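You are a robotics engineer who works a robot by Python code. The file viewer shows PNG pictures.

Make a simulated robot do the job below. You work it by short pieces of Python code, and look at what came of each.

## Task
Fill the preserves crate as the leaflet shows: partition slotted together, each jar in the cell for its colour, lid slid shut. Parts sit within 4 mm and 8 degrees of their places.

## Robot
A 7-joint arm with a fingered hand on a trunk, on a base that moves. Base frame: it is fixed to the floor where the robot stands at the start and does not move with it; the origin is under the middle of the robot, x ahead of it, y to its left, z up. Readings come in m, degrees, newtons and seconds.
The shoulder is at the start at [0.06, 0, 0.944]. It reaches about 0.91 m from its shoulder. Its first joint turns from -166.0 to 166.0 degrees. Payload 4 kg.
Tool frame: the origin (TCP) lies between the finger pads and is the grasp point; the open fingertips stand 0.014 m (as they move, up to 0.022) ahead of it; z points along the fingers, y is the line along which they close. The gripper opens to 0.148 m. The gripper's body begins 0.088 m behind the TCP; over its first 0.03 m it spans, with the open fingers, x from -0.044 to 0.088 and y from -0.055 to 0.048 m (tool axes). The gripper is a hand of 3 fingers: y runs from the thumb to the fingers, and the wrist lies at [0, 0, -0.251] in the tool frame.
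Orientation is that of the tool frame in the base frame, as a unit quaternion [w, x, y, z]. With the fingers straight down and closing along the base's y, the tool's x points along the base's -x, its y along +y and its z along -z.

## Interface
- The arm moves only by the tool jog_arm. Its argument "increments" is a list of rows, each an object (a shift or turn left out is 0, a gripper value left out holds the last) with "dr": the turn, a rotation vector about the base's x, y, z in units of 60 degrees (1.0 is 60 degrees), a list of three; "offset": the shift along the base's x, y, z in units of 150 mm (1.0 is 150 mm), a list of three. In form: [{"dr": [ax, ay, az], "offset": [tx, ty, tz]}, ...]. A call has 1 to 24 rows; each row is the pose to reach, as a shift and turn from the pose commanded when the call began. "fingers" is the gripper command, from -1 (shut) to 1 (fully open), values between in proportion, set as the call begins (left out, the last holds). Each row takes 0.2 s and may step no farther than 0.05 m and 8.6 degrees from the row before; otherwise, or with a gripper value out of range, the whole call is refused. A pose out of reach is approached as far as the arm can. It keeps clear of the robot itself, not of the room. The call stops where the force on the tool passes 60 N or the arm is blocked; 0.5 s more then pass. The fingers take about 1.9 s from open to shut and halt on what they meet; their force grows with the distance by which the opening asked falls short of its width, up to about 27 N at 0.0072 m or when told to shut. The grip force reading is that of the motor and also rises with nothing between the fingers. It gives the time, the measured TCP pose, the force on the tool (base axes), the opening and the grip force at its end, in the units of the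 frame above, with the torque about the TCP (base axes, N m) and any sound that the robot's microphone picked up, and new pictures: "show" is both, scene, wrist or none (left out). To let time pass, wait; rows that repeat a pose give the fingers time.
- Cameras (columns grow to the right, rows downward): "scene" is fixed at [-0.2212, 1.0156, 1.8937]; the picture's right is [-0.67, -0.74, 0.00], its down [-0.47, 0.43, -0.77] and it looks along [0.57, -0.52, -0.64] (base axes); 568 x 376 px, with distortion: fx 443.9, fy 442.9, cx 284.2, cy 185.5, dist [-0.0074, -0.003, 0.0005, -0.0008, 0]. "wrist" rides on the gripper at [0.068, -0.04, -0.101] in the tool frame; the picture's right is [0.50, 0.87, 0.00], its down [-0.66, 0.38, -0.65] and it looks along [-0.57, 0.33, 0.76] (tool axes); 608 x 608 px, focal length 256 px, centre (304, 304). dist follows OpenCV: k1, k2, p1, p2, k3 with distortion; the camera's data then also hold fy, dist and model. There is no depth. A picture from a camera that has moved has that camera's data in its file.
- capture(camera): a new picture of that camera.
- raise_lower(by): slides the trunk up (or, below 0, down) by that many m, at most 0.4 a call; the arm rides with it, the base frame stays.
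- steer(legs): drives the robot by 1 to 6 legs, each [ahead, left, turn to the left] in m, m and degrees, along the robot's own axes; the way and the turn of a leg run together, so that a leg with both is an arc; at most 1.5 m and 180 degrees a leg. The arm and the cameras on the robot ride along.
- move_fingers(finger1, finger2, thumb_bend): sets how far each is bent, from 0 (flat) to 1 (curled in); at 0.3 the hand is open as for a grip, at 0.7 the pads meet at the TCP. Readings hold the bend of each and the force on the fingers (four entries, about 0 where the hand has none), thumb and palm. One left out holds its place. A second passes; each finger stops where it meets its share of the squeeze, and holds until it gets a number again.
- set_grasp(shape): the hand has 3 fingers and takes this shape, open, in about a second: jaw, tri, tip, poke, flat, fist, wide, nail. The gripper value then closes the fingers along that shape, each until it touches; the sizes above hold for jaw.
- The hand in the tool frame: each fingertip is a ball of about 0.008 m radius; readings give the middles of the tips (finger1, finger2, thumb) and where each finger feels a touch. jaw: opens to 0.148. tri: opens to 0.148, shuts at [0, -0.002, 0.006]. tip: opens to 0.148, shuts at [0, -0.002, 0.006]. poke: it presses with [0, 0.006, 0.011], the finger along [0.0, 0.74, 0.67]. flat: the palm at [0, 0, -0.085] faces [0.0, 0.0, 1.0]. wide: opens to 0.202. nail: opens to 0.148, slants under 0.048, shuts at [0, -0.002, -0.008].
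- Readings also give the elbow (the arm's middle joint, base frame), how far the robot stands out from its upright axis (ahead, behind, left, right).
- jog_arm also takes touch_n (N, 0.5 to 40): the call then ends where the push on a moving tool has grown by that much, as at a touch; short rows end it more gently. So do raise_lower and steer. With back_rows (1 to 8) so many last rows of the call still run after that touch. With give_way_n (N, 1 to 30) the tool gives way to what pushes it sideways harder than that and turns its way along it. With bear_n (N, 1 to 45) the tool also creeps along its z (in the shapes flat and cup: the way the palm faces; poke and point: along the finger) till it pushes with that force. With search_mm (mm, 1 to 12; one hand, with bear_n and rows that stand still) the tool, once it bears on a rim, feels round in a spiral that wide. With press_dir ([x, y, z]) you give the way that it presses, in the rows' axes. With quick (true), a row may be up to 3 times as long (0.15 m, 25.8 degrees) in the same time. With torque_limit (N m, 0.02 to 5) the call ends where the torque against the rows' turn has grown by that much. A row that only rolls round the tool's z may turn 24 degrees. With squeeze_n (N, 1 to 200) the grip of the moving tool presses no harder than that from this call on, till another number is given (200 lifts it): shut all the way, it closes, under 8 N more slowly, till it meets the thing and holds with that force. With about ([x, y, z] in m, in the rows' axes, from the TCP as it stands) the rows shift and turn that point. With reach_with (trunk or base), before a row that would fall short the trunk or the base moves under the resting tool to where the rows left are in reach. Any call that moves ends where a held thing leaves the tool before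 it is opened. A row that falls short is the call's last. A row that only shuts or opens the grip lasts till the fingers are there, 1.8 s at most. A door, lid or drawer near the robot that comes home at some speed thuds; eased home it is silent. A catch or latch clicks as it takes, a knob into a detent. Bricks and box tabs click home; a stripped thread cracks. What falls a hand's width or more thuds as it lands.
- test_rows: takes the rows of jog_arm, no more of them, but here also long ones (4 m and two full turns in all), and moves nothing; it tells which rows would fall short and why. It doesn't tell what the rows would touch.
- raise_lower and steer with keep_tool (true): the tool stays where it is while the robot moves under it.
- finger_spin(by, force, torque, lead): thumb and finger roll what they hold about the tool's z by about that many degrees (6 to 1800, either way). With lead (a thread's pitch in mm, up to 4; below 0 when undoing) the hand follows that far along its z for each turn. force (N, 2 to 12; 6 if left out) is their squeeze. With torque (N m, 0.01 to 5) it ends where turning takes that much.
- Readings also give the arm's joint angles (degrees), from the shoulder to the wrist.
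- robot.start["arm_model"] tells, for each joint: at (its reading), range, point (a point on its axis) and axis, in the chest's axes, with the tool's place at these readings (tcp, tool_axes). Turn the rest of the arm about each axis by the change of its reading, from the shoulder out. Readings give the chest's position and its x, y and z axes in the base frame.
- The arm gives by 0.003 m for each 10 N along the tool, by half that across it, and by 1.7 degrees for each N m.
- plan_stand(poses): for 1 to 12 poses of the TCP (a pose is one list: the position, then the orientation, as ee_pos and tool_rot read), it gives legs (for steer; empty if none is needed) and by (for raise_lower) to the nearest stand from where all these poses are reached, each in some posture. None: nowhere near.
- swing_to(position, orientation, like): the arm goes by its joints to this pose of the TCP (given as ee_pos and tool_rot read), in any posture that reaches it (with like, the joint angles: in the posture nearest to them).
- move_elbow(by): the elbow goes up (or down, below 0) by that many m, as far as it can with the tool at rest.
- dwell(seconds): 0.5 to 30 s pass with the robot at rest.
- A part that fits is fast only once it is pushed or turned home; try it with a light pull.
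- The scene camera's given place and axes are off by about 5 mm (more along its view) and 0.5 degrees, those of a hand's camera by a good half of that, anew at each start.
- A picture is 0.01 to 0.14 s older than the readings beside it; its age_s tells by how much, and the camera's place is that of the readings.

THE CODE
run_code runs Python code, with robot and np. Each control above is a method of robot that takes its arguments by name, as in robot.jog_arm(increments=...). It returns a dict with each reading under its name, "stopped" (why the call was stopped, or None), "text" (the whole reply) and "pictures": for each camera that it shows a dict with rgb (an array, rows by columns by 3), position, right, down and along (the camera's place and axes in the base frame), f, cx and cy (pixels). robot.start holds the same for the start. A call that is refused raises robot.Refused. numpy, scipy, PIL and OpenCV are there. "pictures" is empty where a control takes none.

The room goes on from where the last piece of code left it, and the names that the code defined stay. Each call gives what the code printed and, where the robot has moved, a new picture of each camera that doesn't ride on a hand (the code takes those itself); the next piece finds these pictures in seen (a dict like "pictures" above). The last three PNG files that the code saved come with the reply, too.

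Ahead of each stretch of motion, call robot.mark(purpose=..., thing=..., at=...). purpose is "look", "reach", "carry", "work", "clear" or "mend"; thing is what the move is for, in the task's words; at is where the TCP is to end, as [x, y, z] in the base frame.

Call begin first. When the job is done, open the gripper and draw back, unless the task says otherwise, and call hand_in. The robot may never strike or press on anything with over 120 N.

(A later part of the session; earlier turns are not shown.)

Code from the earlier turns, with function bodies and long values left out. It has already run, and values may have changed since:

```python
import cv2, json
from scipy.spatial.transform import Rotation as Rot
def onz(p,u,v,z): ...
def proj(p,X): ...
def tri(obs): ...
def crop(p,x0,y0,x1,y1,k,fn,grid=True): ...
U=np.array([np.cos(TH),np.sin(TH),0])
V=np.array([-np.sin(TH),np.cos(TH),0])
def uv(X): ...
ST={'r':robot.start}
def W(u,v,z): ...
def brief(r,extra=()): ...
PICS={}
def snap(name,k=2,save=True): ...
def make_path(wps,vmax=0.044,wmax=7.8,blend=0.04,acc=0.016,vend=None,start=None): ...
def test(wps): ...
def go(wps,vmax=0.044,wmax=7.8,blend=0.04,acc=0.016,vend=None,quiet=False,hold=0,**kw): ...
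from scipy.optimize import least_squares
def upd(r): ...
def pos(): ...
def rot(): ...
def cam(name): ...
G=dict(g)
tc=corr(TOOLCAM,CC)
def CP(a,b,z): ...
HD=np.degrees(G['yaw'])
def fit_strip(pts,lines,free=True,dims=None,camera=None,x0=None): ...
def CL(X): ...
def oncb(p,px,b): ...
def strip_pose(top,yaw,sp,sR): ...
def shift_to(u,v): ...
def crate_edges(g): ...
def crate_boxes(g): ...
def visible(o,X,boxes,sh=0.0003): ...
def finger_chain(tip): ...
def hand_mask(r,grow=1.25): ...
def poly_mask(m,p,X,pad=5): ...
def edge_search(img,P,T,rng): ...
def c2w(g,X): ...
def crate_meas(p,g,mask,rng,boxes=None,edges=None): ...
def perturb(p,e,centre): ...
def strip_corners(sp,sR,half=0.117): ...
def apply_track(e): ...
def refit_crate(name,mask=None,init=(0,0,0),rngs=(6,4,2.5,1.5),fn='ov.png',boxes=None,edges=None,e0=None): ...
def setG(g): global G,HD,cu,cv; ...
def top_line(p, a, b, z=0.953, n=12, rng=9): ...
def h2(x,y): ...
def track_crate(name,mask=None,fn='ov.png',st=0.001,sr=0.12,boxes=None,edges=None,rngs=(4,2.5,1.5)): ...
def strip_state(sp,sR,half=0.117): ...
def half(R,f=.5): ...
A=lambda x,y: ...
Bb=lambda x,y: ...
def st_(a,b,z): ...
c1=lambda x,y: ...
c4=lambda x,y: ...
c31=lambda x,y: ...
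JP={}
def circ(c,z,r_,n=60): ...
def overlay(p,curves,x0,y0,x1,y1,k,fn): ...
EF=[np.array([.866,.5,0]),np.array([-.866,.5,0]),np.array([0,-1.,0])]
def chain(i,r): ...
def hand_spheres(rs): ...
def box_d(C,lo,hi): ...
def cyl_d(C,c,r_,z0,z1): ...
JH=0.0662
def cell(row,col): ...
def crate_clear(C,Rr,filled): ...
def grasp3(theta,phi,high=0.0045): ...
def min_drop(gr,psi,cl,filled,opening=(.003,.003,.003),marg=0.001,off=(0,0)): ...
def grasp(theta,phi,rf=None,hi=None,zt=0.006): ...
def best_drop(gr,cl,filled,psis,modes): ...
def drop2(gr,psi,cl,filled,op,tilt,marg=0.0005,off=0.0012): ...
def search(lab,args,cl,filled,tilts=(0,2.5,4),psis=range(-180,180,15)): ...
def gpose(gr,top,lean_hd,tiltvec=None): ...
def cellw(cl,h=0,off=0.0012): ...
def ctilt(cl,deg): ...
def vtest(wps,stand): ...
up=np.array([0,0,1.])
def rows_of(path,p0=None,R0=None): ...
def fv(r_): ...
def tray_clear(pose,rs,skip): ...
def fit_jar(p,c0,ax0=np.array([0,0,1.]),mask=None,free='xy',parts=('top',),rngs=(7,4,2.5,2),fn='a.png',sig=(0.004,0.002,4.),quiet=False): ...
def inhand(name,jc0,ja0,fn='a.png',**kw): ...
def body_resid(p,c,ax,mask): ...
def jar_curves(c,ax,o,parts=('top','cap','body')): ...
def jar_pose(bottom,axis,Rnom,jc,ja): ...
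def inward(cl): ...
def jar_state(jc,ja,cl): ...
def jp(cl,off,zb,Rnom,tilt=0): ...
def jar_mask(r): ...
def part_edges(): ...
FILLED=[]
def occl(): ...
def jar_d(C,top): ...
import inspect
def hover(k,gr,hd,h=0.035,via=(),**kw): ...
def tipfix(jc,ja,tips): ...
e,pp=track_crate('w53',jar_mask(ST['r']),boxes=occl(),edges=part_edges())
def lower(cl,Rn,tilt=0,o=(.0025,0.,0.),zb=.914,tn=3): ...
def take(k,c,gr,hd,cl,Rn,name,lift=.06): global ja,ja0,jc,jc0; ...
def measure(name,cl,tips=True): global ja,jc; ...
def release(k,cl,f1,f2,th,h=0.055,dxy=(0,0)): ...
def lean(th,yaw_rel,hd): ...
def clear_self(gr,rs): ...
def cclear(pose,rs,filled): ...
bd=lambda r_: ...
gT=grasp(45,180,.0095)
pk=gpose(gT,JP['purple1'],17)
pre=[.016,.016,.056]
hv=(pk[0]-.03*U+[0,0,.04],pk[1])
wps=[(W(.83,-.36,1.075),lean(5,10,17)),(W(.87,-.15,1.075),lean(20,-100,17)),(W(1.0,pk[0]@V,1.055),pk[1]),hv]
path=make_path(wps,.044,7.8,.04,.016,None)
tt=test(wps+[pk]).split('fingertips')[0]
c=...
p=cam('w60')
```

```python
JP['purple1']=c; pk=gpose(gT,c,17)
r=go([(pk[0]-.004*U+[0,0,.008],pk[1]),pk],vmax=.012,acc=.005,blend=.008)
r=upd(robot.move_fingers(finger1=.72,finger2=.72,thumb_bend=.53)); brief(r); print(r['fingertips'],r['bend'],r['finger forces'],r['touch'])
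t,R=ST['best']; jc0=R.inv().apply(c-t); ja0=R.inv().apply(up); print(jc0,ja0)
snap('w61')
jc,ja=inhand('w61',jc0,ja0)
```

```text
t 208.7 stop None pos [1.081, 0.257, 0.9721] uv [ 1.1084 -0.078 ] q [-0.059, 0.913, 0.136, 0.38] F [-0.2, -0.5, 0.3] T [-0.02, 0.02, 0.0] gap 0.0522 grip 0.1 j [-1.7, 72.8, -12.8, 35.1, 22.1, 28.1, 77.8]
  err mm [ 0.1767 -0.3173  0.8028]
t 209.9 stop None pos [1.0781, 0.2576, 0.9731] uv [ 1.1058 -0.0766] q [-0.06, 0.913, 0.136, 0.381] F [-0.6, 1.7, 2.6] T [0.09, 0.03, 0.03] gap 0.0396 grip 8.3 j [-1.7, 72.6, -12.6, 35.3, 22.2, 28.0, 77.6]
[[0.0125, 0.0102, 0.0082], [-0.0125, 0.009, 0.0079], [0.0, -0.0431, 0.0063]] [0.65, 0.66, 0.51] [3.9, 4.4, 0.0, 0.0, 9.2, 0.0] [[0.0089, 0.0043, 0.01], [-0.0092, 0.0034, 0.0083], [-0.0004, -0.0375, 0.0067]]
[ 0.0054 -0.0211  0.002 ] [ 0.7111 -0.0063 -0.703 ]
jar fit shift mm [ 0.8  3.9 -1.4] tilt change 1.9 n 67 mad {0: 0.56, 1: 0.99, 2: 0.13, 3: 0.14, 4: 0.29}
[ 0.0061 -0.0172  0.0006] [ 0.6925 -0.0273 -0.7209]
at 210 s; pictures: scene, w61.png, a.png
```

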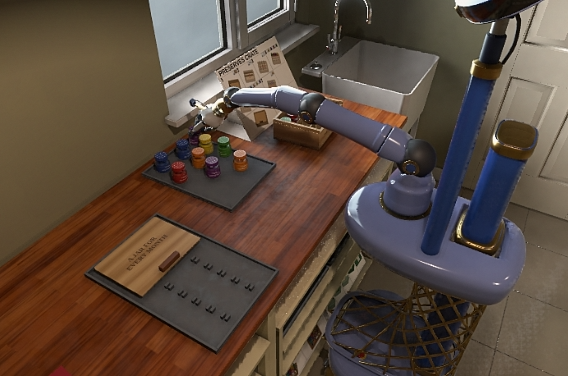

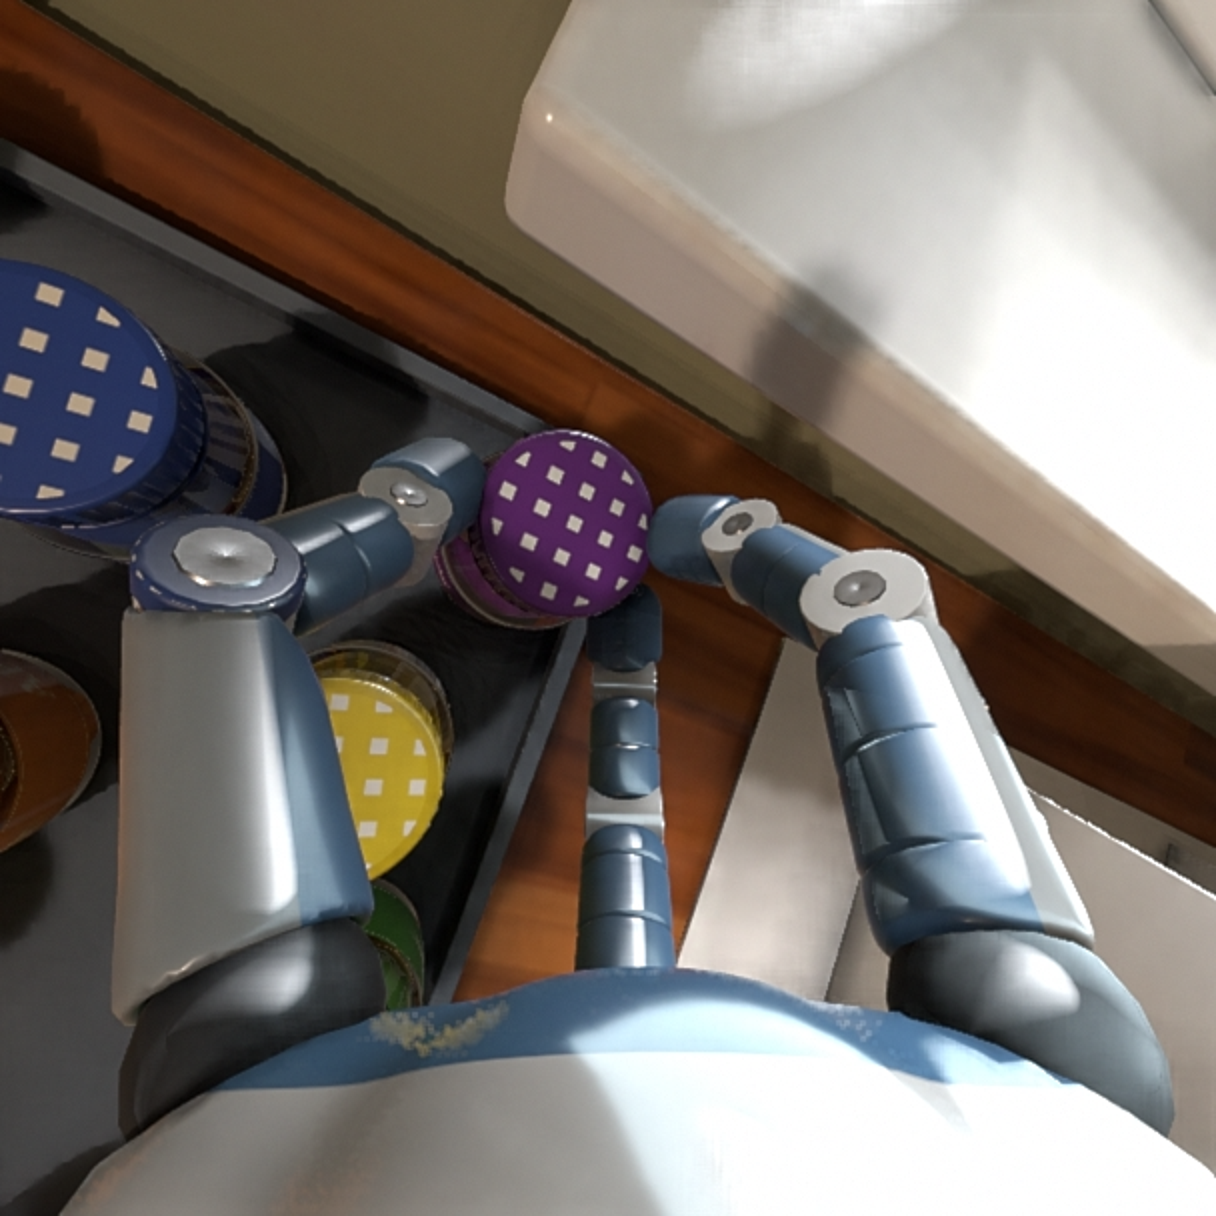

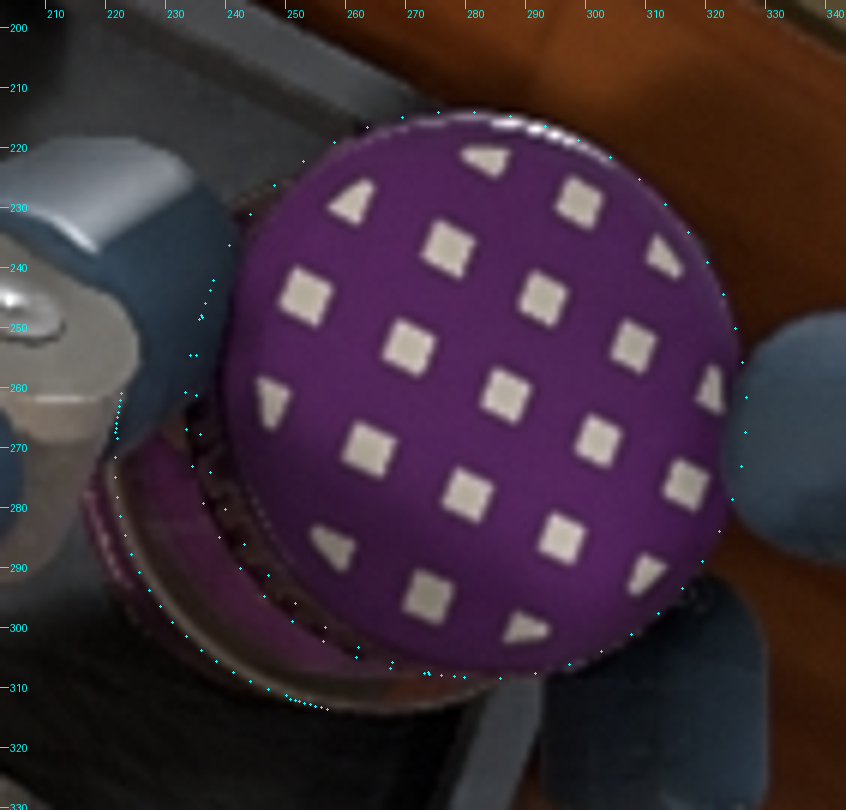

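```python
t,R=ST['best']
bot0=R.inv().apply(c-JH*up-t)
jc1=np.array([.0058,-.0162,.0015]); ja1=jc1-bot0; ja1/=np.linalg.norm(ja1); print(ja1)
jc,ja=inhand('w61',jc1,ja1,rngs=(4,3,2.5,2))
print('tilt world',np.degrees(np.arccos(R.apply(ja)[2])),R.apply(ja)@U,R.apply(ja)@V)
T_=np.array(ST['r']['fingertips']); D=T_-jc; print(D@ja,np.linalg.norm(D-np.outer(D@ja,ja),axis=1))
cl=(0,2)
for ps in (-4,0,4,8):
    Rn=gpose(gT,np.zeros(3),HD+ps)[1]
    print(ps,[(h,cclear(jp(cl,0,G['Zf']+h/1000,Rn,0),[.0155,.0155,.0435],FILLED)) for h in (0,3,6)])
```

```text
[ 0.7091  0.0668 -0.7019]
jar fit shift mm [ 0.4 -0.1 -0.8] tilt change 2.0 n 61 mad {0: 0.19, 1: 1.34, 2: 0.12, 3: 0.22, 4: 1.24}
[ 0.0062 -0.0163  0.0007] [ 0.6949  0.0401 -0.718 ]
tilt world 2.9435727621413723 -0.02229115648775037 -0.046262051378074855
[ 0.     -0.0172 -0.0094] [0.0283 0.0274 0.0264]
-4 [(0, [7.1, 0.4, -0.1, 48.6]), (3, [8.4, 3.4, 0.8, 51.2]), (6, [9.7, 6.4, 1.8, 53.8])]
0 [(0, [7.9, 0.4, 1.2, 48.9]), (3, [9.2, 3.4, 1.8, 51.5]), (6, [10.5, 6.4, 2.6, 54.1])]
4 [(0, [8.9, 0.4, 2.8, 47.9]), (3, [10.2, 3.4, 3.0, 50.1]), (6, [10.9, 5.7, 3.4, 52.4])]
8 [(0, [8.9, 0.4, 4.3, 43.6]), (3, [9.0, 3.4, 4.4, 45.9]), (6, [9.1, 3.5, 4.5, 48.2])]
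at 210 s; pictures: a.png
```

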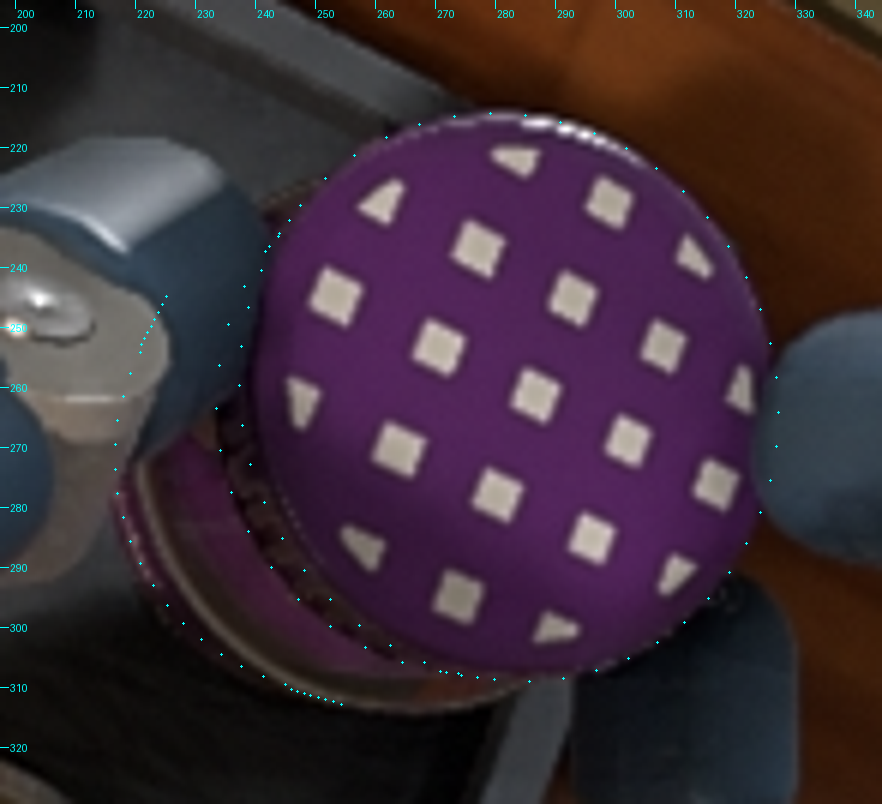

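```python
Rn=gpose(gT,np.zeros(3),HD+4)[1]
robot.mark(purpose='carry',thing='purple jar',at=[float(a) for a in jp(cl,0,G['Zf'],Rn)[0]])
p0=pos()
r=go([(p0+[0,0,.04],None),(p0-.008*U+[0,0,.085],None)],vmax=.025,acc=.005,vend=.015)
print(r['fingertips'],r['bend'],r['finger forces'],r['touch'])
snap('w62')
jc,ja=inhand('w62',jc,ja,rngs=(5,3,2.5,2))
```

```text
t 211.8 stop None pos [1.0717, 0.2536, 1.0571] uv [ 1.0985 -0.0785] q [-0.059, 0.913, 0.137, 0.38] F [0.6, -0.5, -2.5] T [-0.05, 0.03, 0.01] gap 0.0292 grip 3.9 j [-2.4, 64.4, -14.2, 37.2, 21.1, 34.6, 79.0]
  err mm [ 0.3577 -1.385  -1.4444]
[[0.008, 0.003, 0.0044], [-0.0133, 0.01, 0.009], [0.0002, -0.0413, 0.0066]] [0.7, 0.64, 0.53] [0.7, 4.1, 0.1, 0.1, 4.0, 0.1] [[0.0045, 0.0051, 0.013], [-0.0107, 0.0043, 0.0098], [0.0006, -0.0351, 0.0082]]
jar fit shift mm [-1.9  0.3  1.9] tilt change 4.8 n 66 mad {0: 0.37, 1: 0.18, 2: 0.54, 3: 0.89, 4: 0.54}
[ 0.0043 -0.016   0.0025] [ 0.7243 -0.0334 -0.6886]
at 212 s; pictures: scene, w62.png, a.png
```

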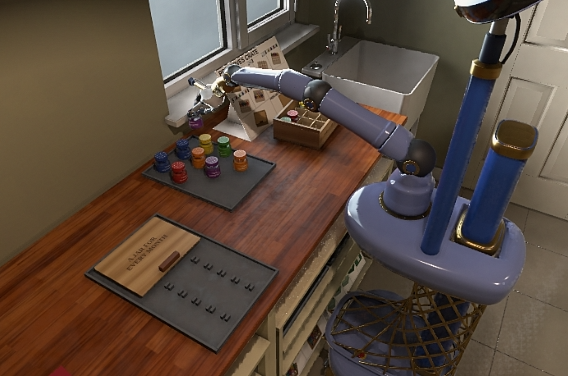

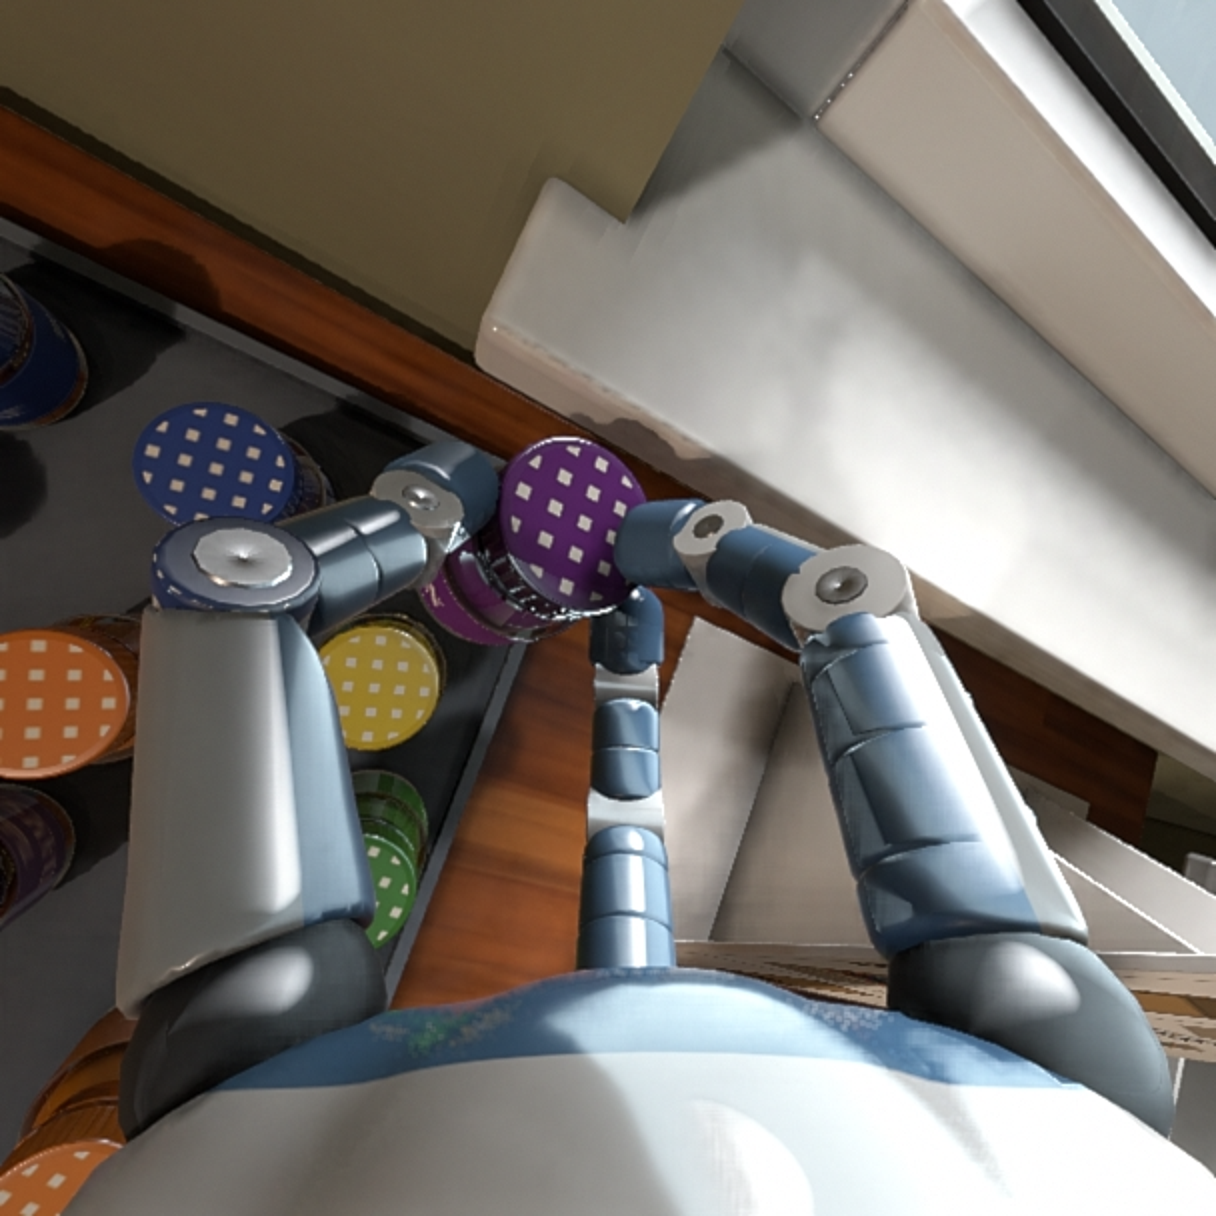

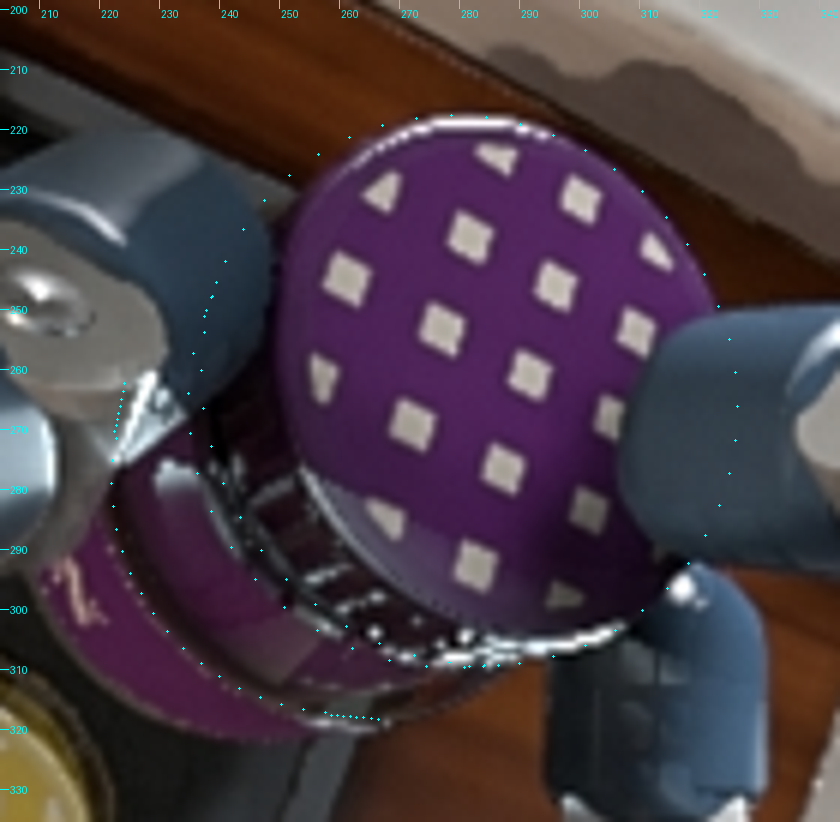

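```python
best_=[]
for dy in (.12,.2,.28,.35):
    for dx in (-.08,0,.08):
        j1=np.array([.7+dx*.7,dy,-.7+dx*.7]); j1/=np.linalg.norm(j1)
        p=dict(tc); p['rgb']=PICS['w62']['rgb']
        c_,a_=fit_jar(p,np.array([.004,-.0125,.003]),j1,mask=hand_mask(PICS['w62']['r'],1.0),free='all',parts=('top','cap','body'),fn=None,rngs=(5,3,2.5,2),sig=(.004,.003,8.))
        print('   ',dy,dx,c_,a_)
```

```text
jar fit shift mm [-0.5 -2.2  0.7] tilt change 5.6 n 58 mad {0: 0.58, 1: 0.89, 2: 0.81, 3: 0.28, 4: 0.66}
    0.12 -0.08 [ 0.0035 -0.0147  0.0037] [ 0.6977  0.0499 -0.7146]
jar fit shift mm [-0.4 -2.5  1.1] tilt change 8.7 n 62 mad {0: 0.72, 1: 0.15, 2: 0.22, 3: 0.56, 4: 0.51}
    0.12 0 [ 0.0036 -0.015   0.0041] [ 0.7338 -0.0263 -0.6789]
jar fit shift mm [ 1.3 -0.3  1.3] tilt change 5.7 n 59 mad {0: 0.2, 1: 0.35, 2: 0.39, 3: 0.64, 4: 0.18}
    0.12 0.08 [ 0.0053 -0.0128  0.0043] [ 0.8013  0.1715 -0.5732]
jar fit shift mm [ 0.  -1.6 -0.3] tilt change 5.5 n 58 mad {0: 0.34, 1: 0.38, 2: 0.42, 3: 0.65, 4: 1.28}
    0.2 -0.08 [ 0.004  -0.0141  0.0027] [ 0.7028  0.1541 -0.6945]
jar fit shift mm [ 0.1 -1.5 -0.2] tilt change 2.3 n 58 mad {0: 0.37, 1: 0.39, 2: 0.21, 3: 0.81, 4: 0.88}
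    0.2 0 [ 0.0041 -0.014   0.0028] [ 0.7045  0.1604 -0.6913]
jar fit shift mm [ 0.3 -1.1  0.3] tilt change 2.0 n 59 mad {0: 0.34, 1: 0.34, 2: 0.41, 3: 0.61, 4: 0.81}
    0.2 0.08 [ 0.0043 -0.0136  0.0033] [ 0.7273  0.1833 -0.6614]
jar fit shift mm [-0.7 -1.7  1.1] tilt change 9.4 n 55 mad {0: 0.28, 1: 0.36, 2: 0.32, 3: 1.01, 4: 0.89}
    0.28 -0.08 [ 0.0033 -0.0142  0.0041] [ 0.6845  0.1197 -0.7191]
jar fit shift mm [-0.2 -1.2  0.2] tilt change 5.8 n 57 mad {0: 0.34, 1: 0.18, 2: 0.51, 3: 0.65, 4: 1.1}
    0.28 0 [ 0.0038 -0.0137  0.0032] [ 0.7002  0.1744 -0.6923]
jar fit shift mm [ 1.2 -0.   1.4] tilt change 4.5 n 60 mad {0: 0.34, 1: 0.37, 2: 0.77, 3: 0.83, 4: 0.85}
    0.28 0.08 [ 0.0052 -0.0125  0.0044] [ 0.7818  0.2317 -0.5789]
jar fit shift mm [-0.5 -0.   1.1] tilt change 3.8 n 69 mad {0: 0.78, 1: 0.58, 2: 0.78, 3: 1.04, 4: 0.78}
    0.35 -0.08 [ 0.0035 -0.0125  0.0041] [ 0.6519  0.3556 -0.6697]
jar fit shift mm [-0.3  0.1  1.1] tilt change 0.8 n 58 mad {0: 0.61, 1: 0.32, 2: 0.56, 3: 0.68, 4: 0.87}
    0.35 0 [ 0.0037 -0.0124  0.0041] [ 0.6759  0.3246 -0.6617]
jar fit shift mm [ 1.1 -0.   1.5] tilt change 7.2 n 59 mad {0: 0.33, 1: 0.32, 2: 0.8, 3: 0.86, 4: 0.96}
    0.35 0.08 [ 0.0051 -0.0125  0.0045] [ 0.7822  0.2306 -0.5788]
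at 212 s; pictures: none, as the robot has not moved
```

```python
def cap_dots(p,c0,ax0,rmax=.0175):
    img=p['rgb'].astype(np.float32); b1=np.cross(ax0,[1,0.01,0.02]); b1/=np.linalg.norm(b1); b2=np.cross(ax0,b1)
    g=np.arange(-.024,.024,.0002); A,B=np.meshgrid(g,g); X=c0+A[...,None]*b1+B[...,None]*b2
    P=proj(p,X.reshape(-1,3)).reshape(len(g),len(g),2).astype(np.float32)
    rect=cv2.remap(img,P[...,0],P[...,1],cv2.INTER_CUBIC); s=rect.min(2)
    th=cv2.morphologyEx(s,cv2.MORPH_TOPHAT,cv2.getStructuringElement(cv2.MORPH_ELLIPSE,(33,33)))
    mx=cv2.dilate(th,np.ones((21,21),np.uint8)); m=((th>.5*mx)&(th>12)).astype(np.uint8)
    n,lab,stt,cen=cv2.connectedComponentsWithStats(m); D=[];Q=[];ar=[]
    for i in range(1,n):
        a,b=g[0]+cen[i]*.0002
        if np.hypot(a,b)<rmax and 90<stt[i,4]<420 and max(stt[i,2:4])<30:
            D.append((a,b)); Q.append(proj(p,c0+a*b1+b*b2)[0]); ar.append(stt[i,4])
    ar=np.array(ar); ok=np.abs(ar/np.median(ar)-1)<.28
    return np.array(D)[ok],np.array(Q)[ok],b1,b2,rect
PITCH=[.0085]
def dot_pose(p,c0,ax0,free_pitch=False,it=2,quiet=False):
    for _ in range(it):
        D,Q,b1,b2,rect=cap_dots(p,c0,ax0)
        z=D[:,0]+1j*D[:,1]; dz=(z[:,None]-z[None]).ravel(); dz=dz[(abs(dz)>.006)&(abs(dz)<.0105)]; ang=np.angle(np.mean((dz/abs(dz))**4))/4; pit=np.mean(abs(dz))
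        w=z*np.exp(-1j*ang)/pit; off=np.angle(np.mean(np.exp(2j*np.pi*w.real)))/2/np.pi+1j*np.angle(np.mean(np.exp(2j*np.pi*w.imag)))/2/np.pi
        I=np.c_[np.round((w-off).real),np.round((w-off).imag)]
        e1=np.cos(ang)*b1+np.sin(ang)*b2; e2=np.cross(ax0,e1)
        def st(x): R=Rot.from_rotvec(x[3:6]); return c0+x[:3],R.apply(e1),R.apply(e2)
        def f(x):
            c,u1,u2=st(x); return (proj(p,c+PITCH[0]*(I[:,:1]*u1+I[:,1:]*u2))-Q).ravel()
        s=least_squares(f,np.zeros(6),loss='soft_l1',f_scale=.15,x_scale=[1e-3]*3+[.03]*3); c0,u1,u2=st(s.x); ax0=np.cross(u1,u2)
    if not quiet: print('dots',len(D),'pitch',round(pit,5),'rms',np.sqrt(np.mean(s.fun**2)).round(2),c0,ax0)
    return c0,ax0
for n,k in (('w51','red1'),('w56','yellow2'),('w60','purple1'),('w60','blue1'),('w60','yellow1'),('w56','purple2'),('w56','red2')):
    try: print(n,k,JP[k],end=' '); dot_pose(cam(n),JP[k],up,it=1)
    except Exception as ex: print(ex)
```

```text
w51 red1 [0.7804 0.1945 0.9762] dots 12 pitch 0.00854 rms 0.05 [0.7796 0.1945 0.9772] [0.0095 0.0001 1.    ]
w56 yellow2 [0.8417 0.4219 0.9762] dots 12 pitch 0.00857 rms 0.07 [0.8421 0.4215 0.9775] [0.0039 0.0059 1.    ]
w60 purple1 [1.0775 0.2788 0.9762] dots 13 pitch 0.00847 rms 0.05 [1.0778 0.2788 0.9757] [-0.0006  0.006   1.    ]
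w60 blue1 [1.0336 0.36   0.9762] dots 11 pitch 0.00845 rms 0.05 [1.0314 0.3611 0.9755] [-0.0044  0.005   1.    ]
w60 yellow1 [1.0067 0.2801 0.9762] dots 12 pitch 0.00846 rms 0.06 [1.0039 0.2782 0.9754] [ 0.0021 -0.0076  1.    ]
w56 purple2 [0.8702 0.3467 0.9762] dots 11 pitch 0.0086 rms 0.1 [0.87   0.3457 0.9781] [ 0.0071 -0.0304  0.9995]
w56 red2 [0.9236 0.4496 0.9762] dots 12 pitch 0.00858 rms 0.07 [0.9247 0.4492 0.9775] [-0.0022  0.0024  1.    ]
at 212 s; pictures: none, as the robot has not moved
```

```python
def inh(name,c0,a0,**kw):
    p=dict(tc); p['rgb']=PICS[name]['rgb']; c,a=dot_pose(p,np.array(c0,float),np.array(a0,float)/np.linalg.norm(a0),**kw)
    T_=np.array(PICS[name]['r']['fingertips']); D=T_-c; print('   tips below top',(-D@a*1000).round(1),'radial',(np.linalg.norm(D-np.outer(D@a,a),axis=1)*1000).round(1)); return c,a
inh('w52',[0,.0014,.0004],[.008,.132,-.991]); inh('w53',[0,.0014,.0004],[.008,.132,-.991]); inh('w54',[0,.0014,.0004],[.008,.132,-.991])
inh('w57',[-.0005,-.0009,-.0033],[0,-.16,-.987]); inh('w58',[-.0005,-.0009,-.0033],[0,-.16,-.987])
inh('w61',[.0062,-.0163,.0007],[.695,.04,-.718])
jc,ja=inh('w62',[.004,-.013,.004],[.72,.24,-.65],it=3)
R=rot(); print('tilt world',np.degrees(np.arccos(R.apply(ja)[2])),R.apply(ja)@U,R.apply(ja)@V)
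p=dict(tc); p['rgb']=PICS['w62']['rgb']; overlay(p,[jar_curves(jc,ja,np.array(tc['position']))[0]],195,200,345,340,6,'a.png')
```

```text
dots 12 pitch 0.0085 rms 0.07 [0.0004 0.0009 0.0001] [-0.0004  0.1298 -0.9915]
   tips below top [3.7 3.1 8.5] radial [27.1 27.4 26.4]
dots 13 pitch 0.00851 rms 0.06 [0.0002 0.0011 0.0006] [ 0.0063  0.1252 -0.9921]
   tips below top [3.2 3.4 7.9] radial [27.2 26.4 26.7]
dots 13 pitch 0.0085 rms 0.05 [0.0004 0.0014 0.0005] [ 0.0088  0.1314 -0.9913]
   tips below top [3.2 3.2 9.1] radial [26.9 27.3 27.3]
dots 13 pitch 0.00851 rms 0.07 [-0.0007 -0.0003 -0.0036] [ 0.0032 -0.1391 -0.9903]
   tips below top [12.2 10.6  4.3] radial [27.2 27.  27.9]
dots 13 pitch 0.0085 rms 0.07 [-0.001  -0.001  -0.0038] [-0.0122 -0.164  -0.9864]
   tips below top [11.4 10.5  5.7] radial [26.9 26.3 26.7]
dots 13 pitch 0.0085 rms 0.06 [ 0.0064 -0.0158  0.0014] [ 0.715   0.0656 -0.696 ]
   tips below top [-1.3 16.4  9.8] radial [27.6 27.3 26.7]
dots 11 pitch 0.00851 rms 0.06 [ 0.005  -0.0126  0.0062] [ 0.8162  0.1638 -0.5541]
   tips below top [-6.  12.8  8.9] radial [14.8 26.3 27.7]
tilt world 14.320703865769252 0.18141835755131275 -0.16813382187603068
at 212 s; pictures: a.png
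```

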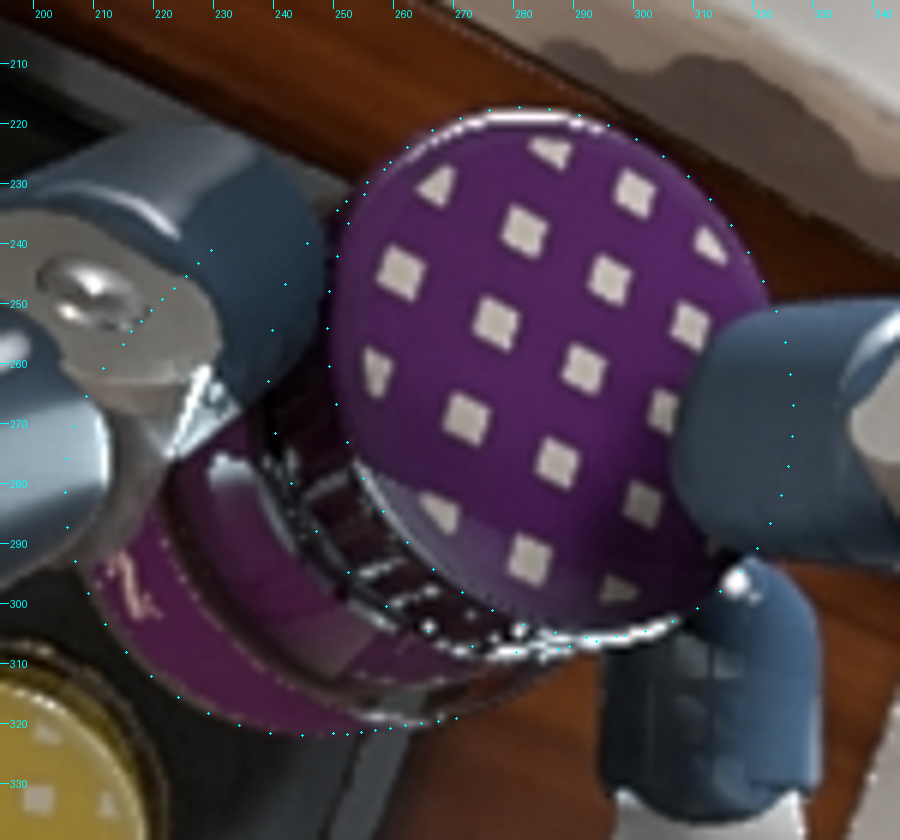

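```python
robot.mark(purpose='mend',thing='purple jar',at=[float(a) for a in pos()])
r=upd(robot.move_fingers(thumb_bend=.56)); print(r['fingertips'],r['bend'],r['finger forces'],r['touch'])
snap('w63',k=1)
jc,ja=inh('w63',jc,ja,it=3)
R=rot(); print('tilt world',np.degrees(np.arccos(R.apply(ja)[2])),R.apply(ja)@U,R.apply(ja)@V)
rs=[float(np.array(t)@e) for t,e in zip(r['fingertips'],EF)]; print(rs)
for ps in (-12,-8,-4,0,4,8,12):
    Rn=gpose(gT,np.zeros(3),HD+ps)[1]
    print(ps,[(h,cclear(jp(cl,0,G['Zf']+h/1000,Rn,0),rs,FILLED)) for h in (0,3,6)])
```

```text
[[0.0054, -0.0006, 0.0032], [-0.0155, 0.0117, 0.0102], [-0.0002, -0.038, 0.0067]] [0.72, 0.62, 0.54] [0.8, 4.3, 0.1, 0.1, 3.9, 0.0] [[0.0008, 0.0009, 0.0112], [-0.014, 0.007, 0.0114], [-0.0004, -0.0315, 0.0082]]
dots 9 pitch 0.00848 rms 0.09 [ 0.0035 -0.009   0.007 ] [ 0.7978  0.2522 -0.5477]
   tips below top [-5.7 11.7 10.1] radial [ 7.5 25.8 27.4]
tilt world 17.99283404529511 0.17153233338858556 -0.2568942585204181
[0.0043764, 0.019273, 0.038]
-12 [(0, [20.6, 4.5, -7.8, 28.3]), (3, [21.9, 7.5, -5.9, 31.0]), (6, [22.8, 10.5, -3.8, 33.7])]
-8 [(0, [20.6, 4.5, -5.7, 27.3]), (3, [21.7, 7.5, -4.6, 30.0]), (6, [22.6, 10.5, -2.8, 32.7])]
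-4 [(0, [20.6, 4.5, -3.3, 26.5]), (3, [21.6, 7.5, -2.7, 29.2]), (6, [22.4, 10.5, -1.5, 31.9])]
0 [(0, [20.6, 4.5, -0.8, 26.0]), (3, [21.5, 7.5, -0.6, 28.7]), (6, [22.3, 10.5, 0.1, 31.5])]
4 [(0, [20.6, 4.5, 1.4, 25.7]), (3, [21.4, 7.5, 1.5, 28.5]), (6, [21.6, 9.5, 1.8, 31.2])]
8 [(0, [20.6, 4.5, 3.5, 25.7]), (3, [20.9, 7.4, 3.5, 28.5]), (6, [20.9, 7.4, 3.6, 31.2])]
12 [(0, [20.2, 4.5, 5.2, 25.9]), (3, [20.2, 5.1, 5.2, 28.7]), (6, [20.2, 5.1, 5.2, 31.4])]
at 213 s; pictures: scene, w63.png
```

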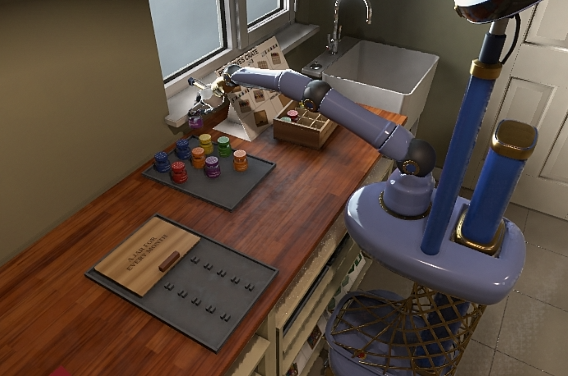

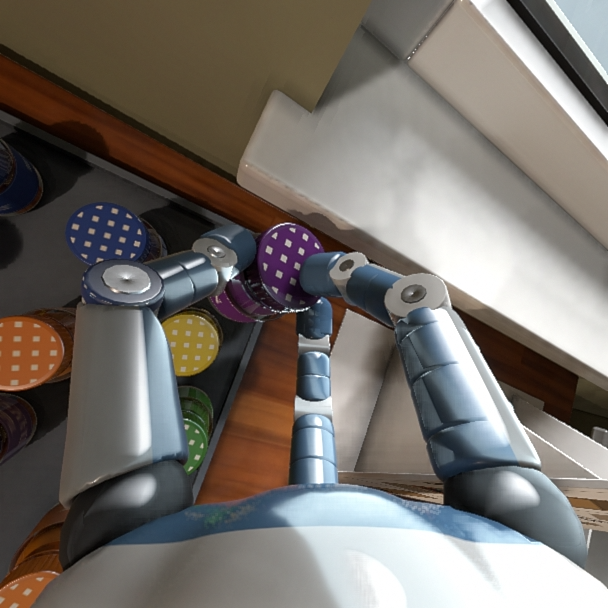

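```python
Rn=gpose(gT,np.zeros(3),HD+8)[1]
hv=jp(cl,0.003,1.010,Rn,0); pl=jp(cl,0,G['Zf'],Rn,0)
R1=jar_pose(np.zeros(3),up,rot(),jc,ja)[1]
w1=jar_pose(W(.90,-.09,1.02),up,R1,jc,ja); w2=jar_pose(W(.85,-.22,1.025),up,Rn,jc,ja); w3=(hv[0]+[0,0,.012],hv[1])
print(np.degrees(np.arccos(-hv[1].apply([0,0,1])[2])),hv[1].apply([0,0,1]))
print(test([w1,w2,w3,hv,pl]))
path=make_path([w1,w2,w3,hv],.032,6,.04,.01,None); print(len(path),min(min(cclear(p,rs,FILLED)) for p in path),[tray_clear(p,rs,'purple1') for p in path if tray_clear(p,rs,'purple1')])
print([round(float((p[0]+p[1].apply(jc-JH*ja))[2]),3) for p in path])
```

```text
56.79336330995318 [ 0.7942  0.2631 -0.5477]
every row is in reach
fingertips at the last pose, as now bent (base frame): [[0.932, -0.141, 0.988], [0.934, -0.159, 0.97], [0.915, -0.111, 0.972]]
20 71.3 []
[0.993, 0.995, 0.998, 1.002, 1.007, 1.011, 1.016, 1.019, 1.021, 1.022, 1.024, 1.024, 1.025, 1.024, 1.024, 1.023, 1.023, 1.022, 1.016, 1.01]
at 213 s; pictures: scene
```

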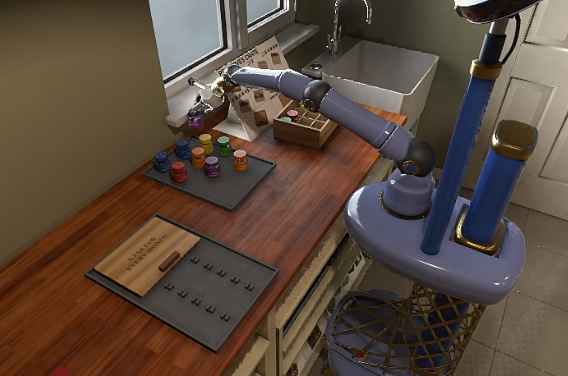

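```python
robot.mark(purpose='carry',thing='purple jar',at=[float(a) for a in pl[0]])
w0=(pos()-.04*U+[0,0,.018],Rot.from_rotvec(.3*(R1*rot().inv()).as_rotvec())*rot())
r=go([w0,w1,w2,w3,hv],vmax=.032,wmax=6,acc=.008,squeeze_n=17,hold=1)
print(r['fingertips'],r['bend'],r['finger forces'])
snap('w64')
jc,ja=inh('w64',jc,ja,it=3)
e,pp=track_crate('w64',jar_mask(ST['r']),boxes=occl(),edges=part_edges()); apply_track(e); jar_state(jc,ja,cl)
```

```text
t 215.1 stop stopped in row 8: the held thing left the tool; the commanded pose is now the measured one pos [0.9355, 0.1989, 1.0858] uv [ 0.9522 -0.09  ] q [0.02, 0.874, 0.17, 0.455] F [0.4, 0.2, -1.3] T [-0.04, -0.01, 0.01] gap 0.019 grip 0.1 j [-9.1, 31.2, -12.7, 100.1, 17.8, -4.7, 67.9]
  err mm [ 10.3591 344.7055   6.2095]
[[0.0049, -0.0007, 0.0031], [-0.0098, 0.0041, 0.0065], [-0.0001, -0.0335, 0.0055]] [0.72, 0.69, 0.56] [0.0, 0.0, 0.0, 0.0, 0.1, 0.0]
numpy/_core/fromnumeric.py:3860: RuntimeWarning: Mean of empty slice.
  return _methods._mean(a, axis=axis, dtype=dtype,
numpy/_core/_methods.py:144: RuntimeWarning: invalid value encountered in scalar divide
  ret = ret.dtype.type(ret / rcount)
code100:20: RuntimeWarning: invalid value encountered in divide
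  w=z*np.exp(-1j*ang)/pit; off=np.angle(np.mean(np.exp(2j*np.pi*w.real)))/2/np.pi+1j*np.angle(np.mean(np.exp(2j*np.pi*w.imag)))/2/np.pi
Traceback (most recent call last):
  File "code104", line 6, in <module>
    jc,ja=inh('w64',jc,ja,it=3)
          ~~~^^^^^^^^^^^^^^^^^^
  File "code101", line 2, in inh
    p=dict(tc); p['rgb']=PICS[name]['rgb']; c,a=dot_pose(p,np.array(c0,float),np.array(a0,float)/np.linalg.norm(a0),**kw)
                                                ~~~~~~~~^^^^^^^^^^^^^^^^^^^^^^^^^^^^^^^^^^^^^^^^^^^^^^^^^^^^^^^^^^^^^^^^^
  File "code100", line 26, in dot_pose
    s=least_squares(f,np.zeros(6),loss='soft_l1',f_scale=.15,x_scale=[1e-3]*3+[.03]*3); c0,u1,u2=st(s.x); ax0=np.cross(u1,u2)
ValueError: Residuals are not finite in the initial point.
at 215 s; pictures: scene, w64.png
```

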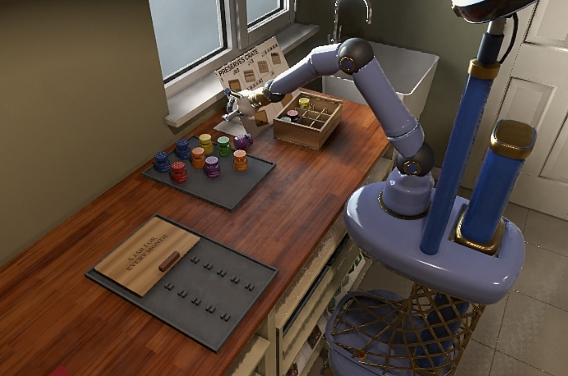

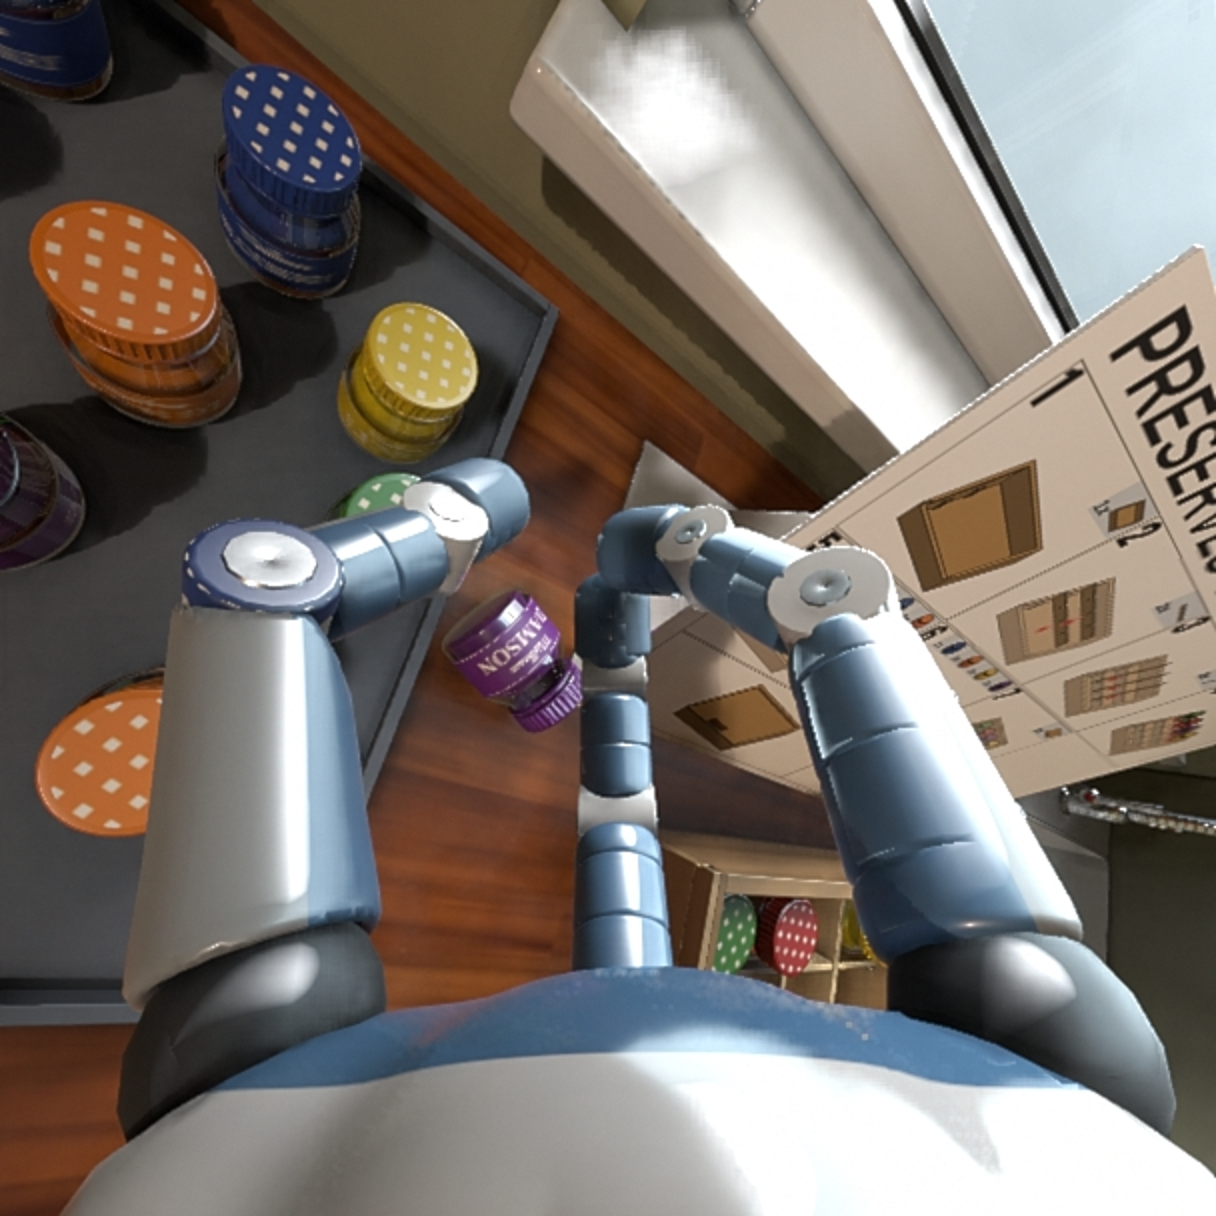

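```python
print(ST['r']['text'][:1500])
import time
snap('w65',save=False); time.sleep(1.0); snap('w66')
d=np.abs(PICS['w65']['rgb'].astype(int)-PICS['w66']['rgb'].astype(int)).max(2); d0=np.abs(PICS['w64']['rgb'].astype(int)-PICS['w66']['rgb'].astype(int)).max(2)
print((d>40).sum(),(d0>40).sum())
crop(PICS['w66'],200,270,330,390,7,'a.png')
sc=robot.capture(camera='scene')['pictures']['scene']; crop(sc,140,90,350,220,5,'b.png')
for k in ('blue1','yellow1','orange1'):
    try: print(k,JP[k],end=' '); dot_pose(cam('w66'),JP[k],up,it=2)
    except Exception as ex: print(ex)
```

```text
time: 215.1
ee_pos: [0.9355, 0.1989, 1.0858]
tool_rot: [0.02, 0.874, 0.17, 0.455]
force: [0.4, 0.2, -1.3]
wrist_torque: [-0.04, -0.01, 0.01]
finger_gap: 0.019
grip_force: 0.1
shape: fingers
bend: [0.72, 0.69, 0.56]
finger forces: [0.0, 0.0, 0.0, 0.0, 0.1, 0.0]
fingertips: [[0.0049, -0.0007, 0.0031], [-0.0098, 0.0041, 0.0065], [-0.0001, -0.0335, 0.0055]]
joint angles: [-9.1, 31.2, -12.7, 100.1, 17.8, -4.7, 67.9]
elbow: [0.4665, 0.1188, 1.4147]
joints allow a turn about the tool's z of: [240.0, -360.0]
trunk travel left (down, up): [-0.579, 0.011]
robot x, y, heading: [0.2214, 0.0211, 16.8]
stands out: [0.752, 0.323, 0.341, 0.3]
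chest position: [0.2233, 0.0183, 1.1448]
chest axes: [[0.9564, 0.292, -0.0005], [-0.292, 0.9564, -0.0001], [0.0004, 0.0003, 1.0]]
stopped in row 8: the held thing left the tool; the commanded pose is now the measured one
0 0
blue1 [1.0336 0.36   0.9762] dots 13 pitch 0.0085 rms 0.04 [1.0303 0.3616 0.9788] [-0.0034 -0.      1.    ]
yellow1 [1.0067 0.2801 0.9762] dots 11 pitch 0.00851 rms 0.04 [1.0026 0.2789 0.9788] [-0.0048  0.0008  1.    ]
orange1 [0.9489 0.3507 0.9762] dots 13 pitch 0.0085 rms 0.04 [0.9456 0.3494 0.9785] [-0.0058  0.0001  1.    ]
at 215 s; pictures: w66.png, a.png, b.png
```

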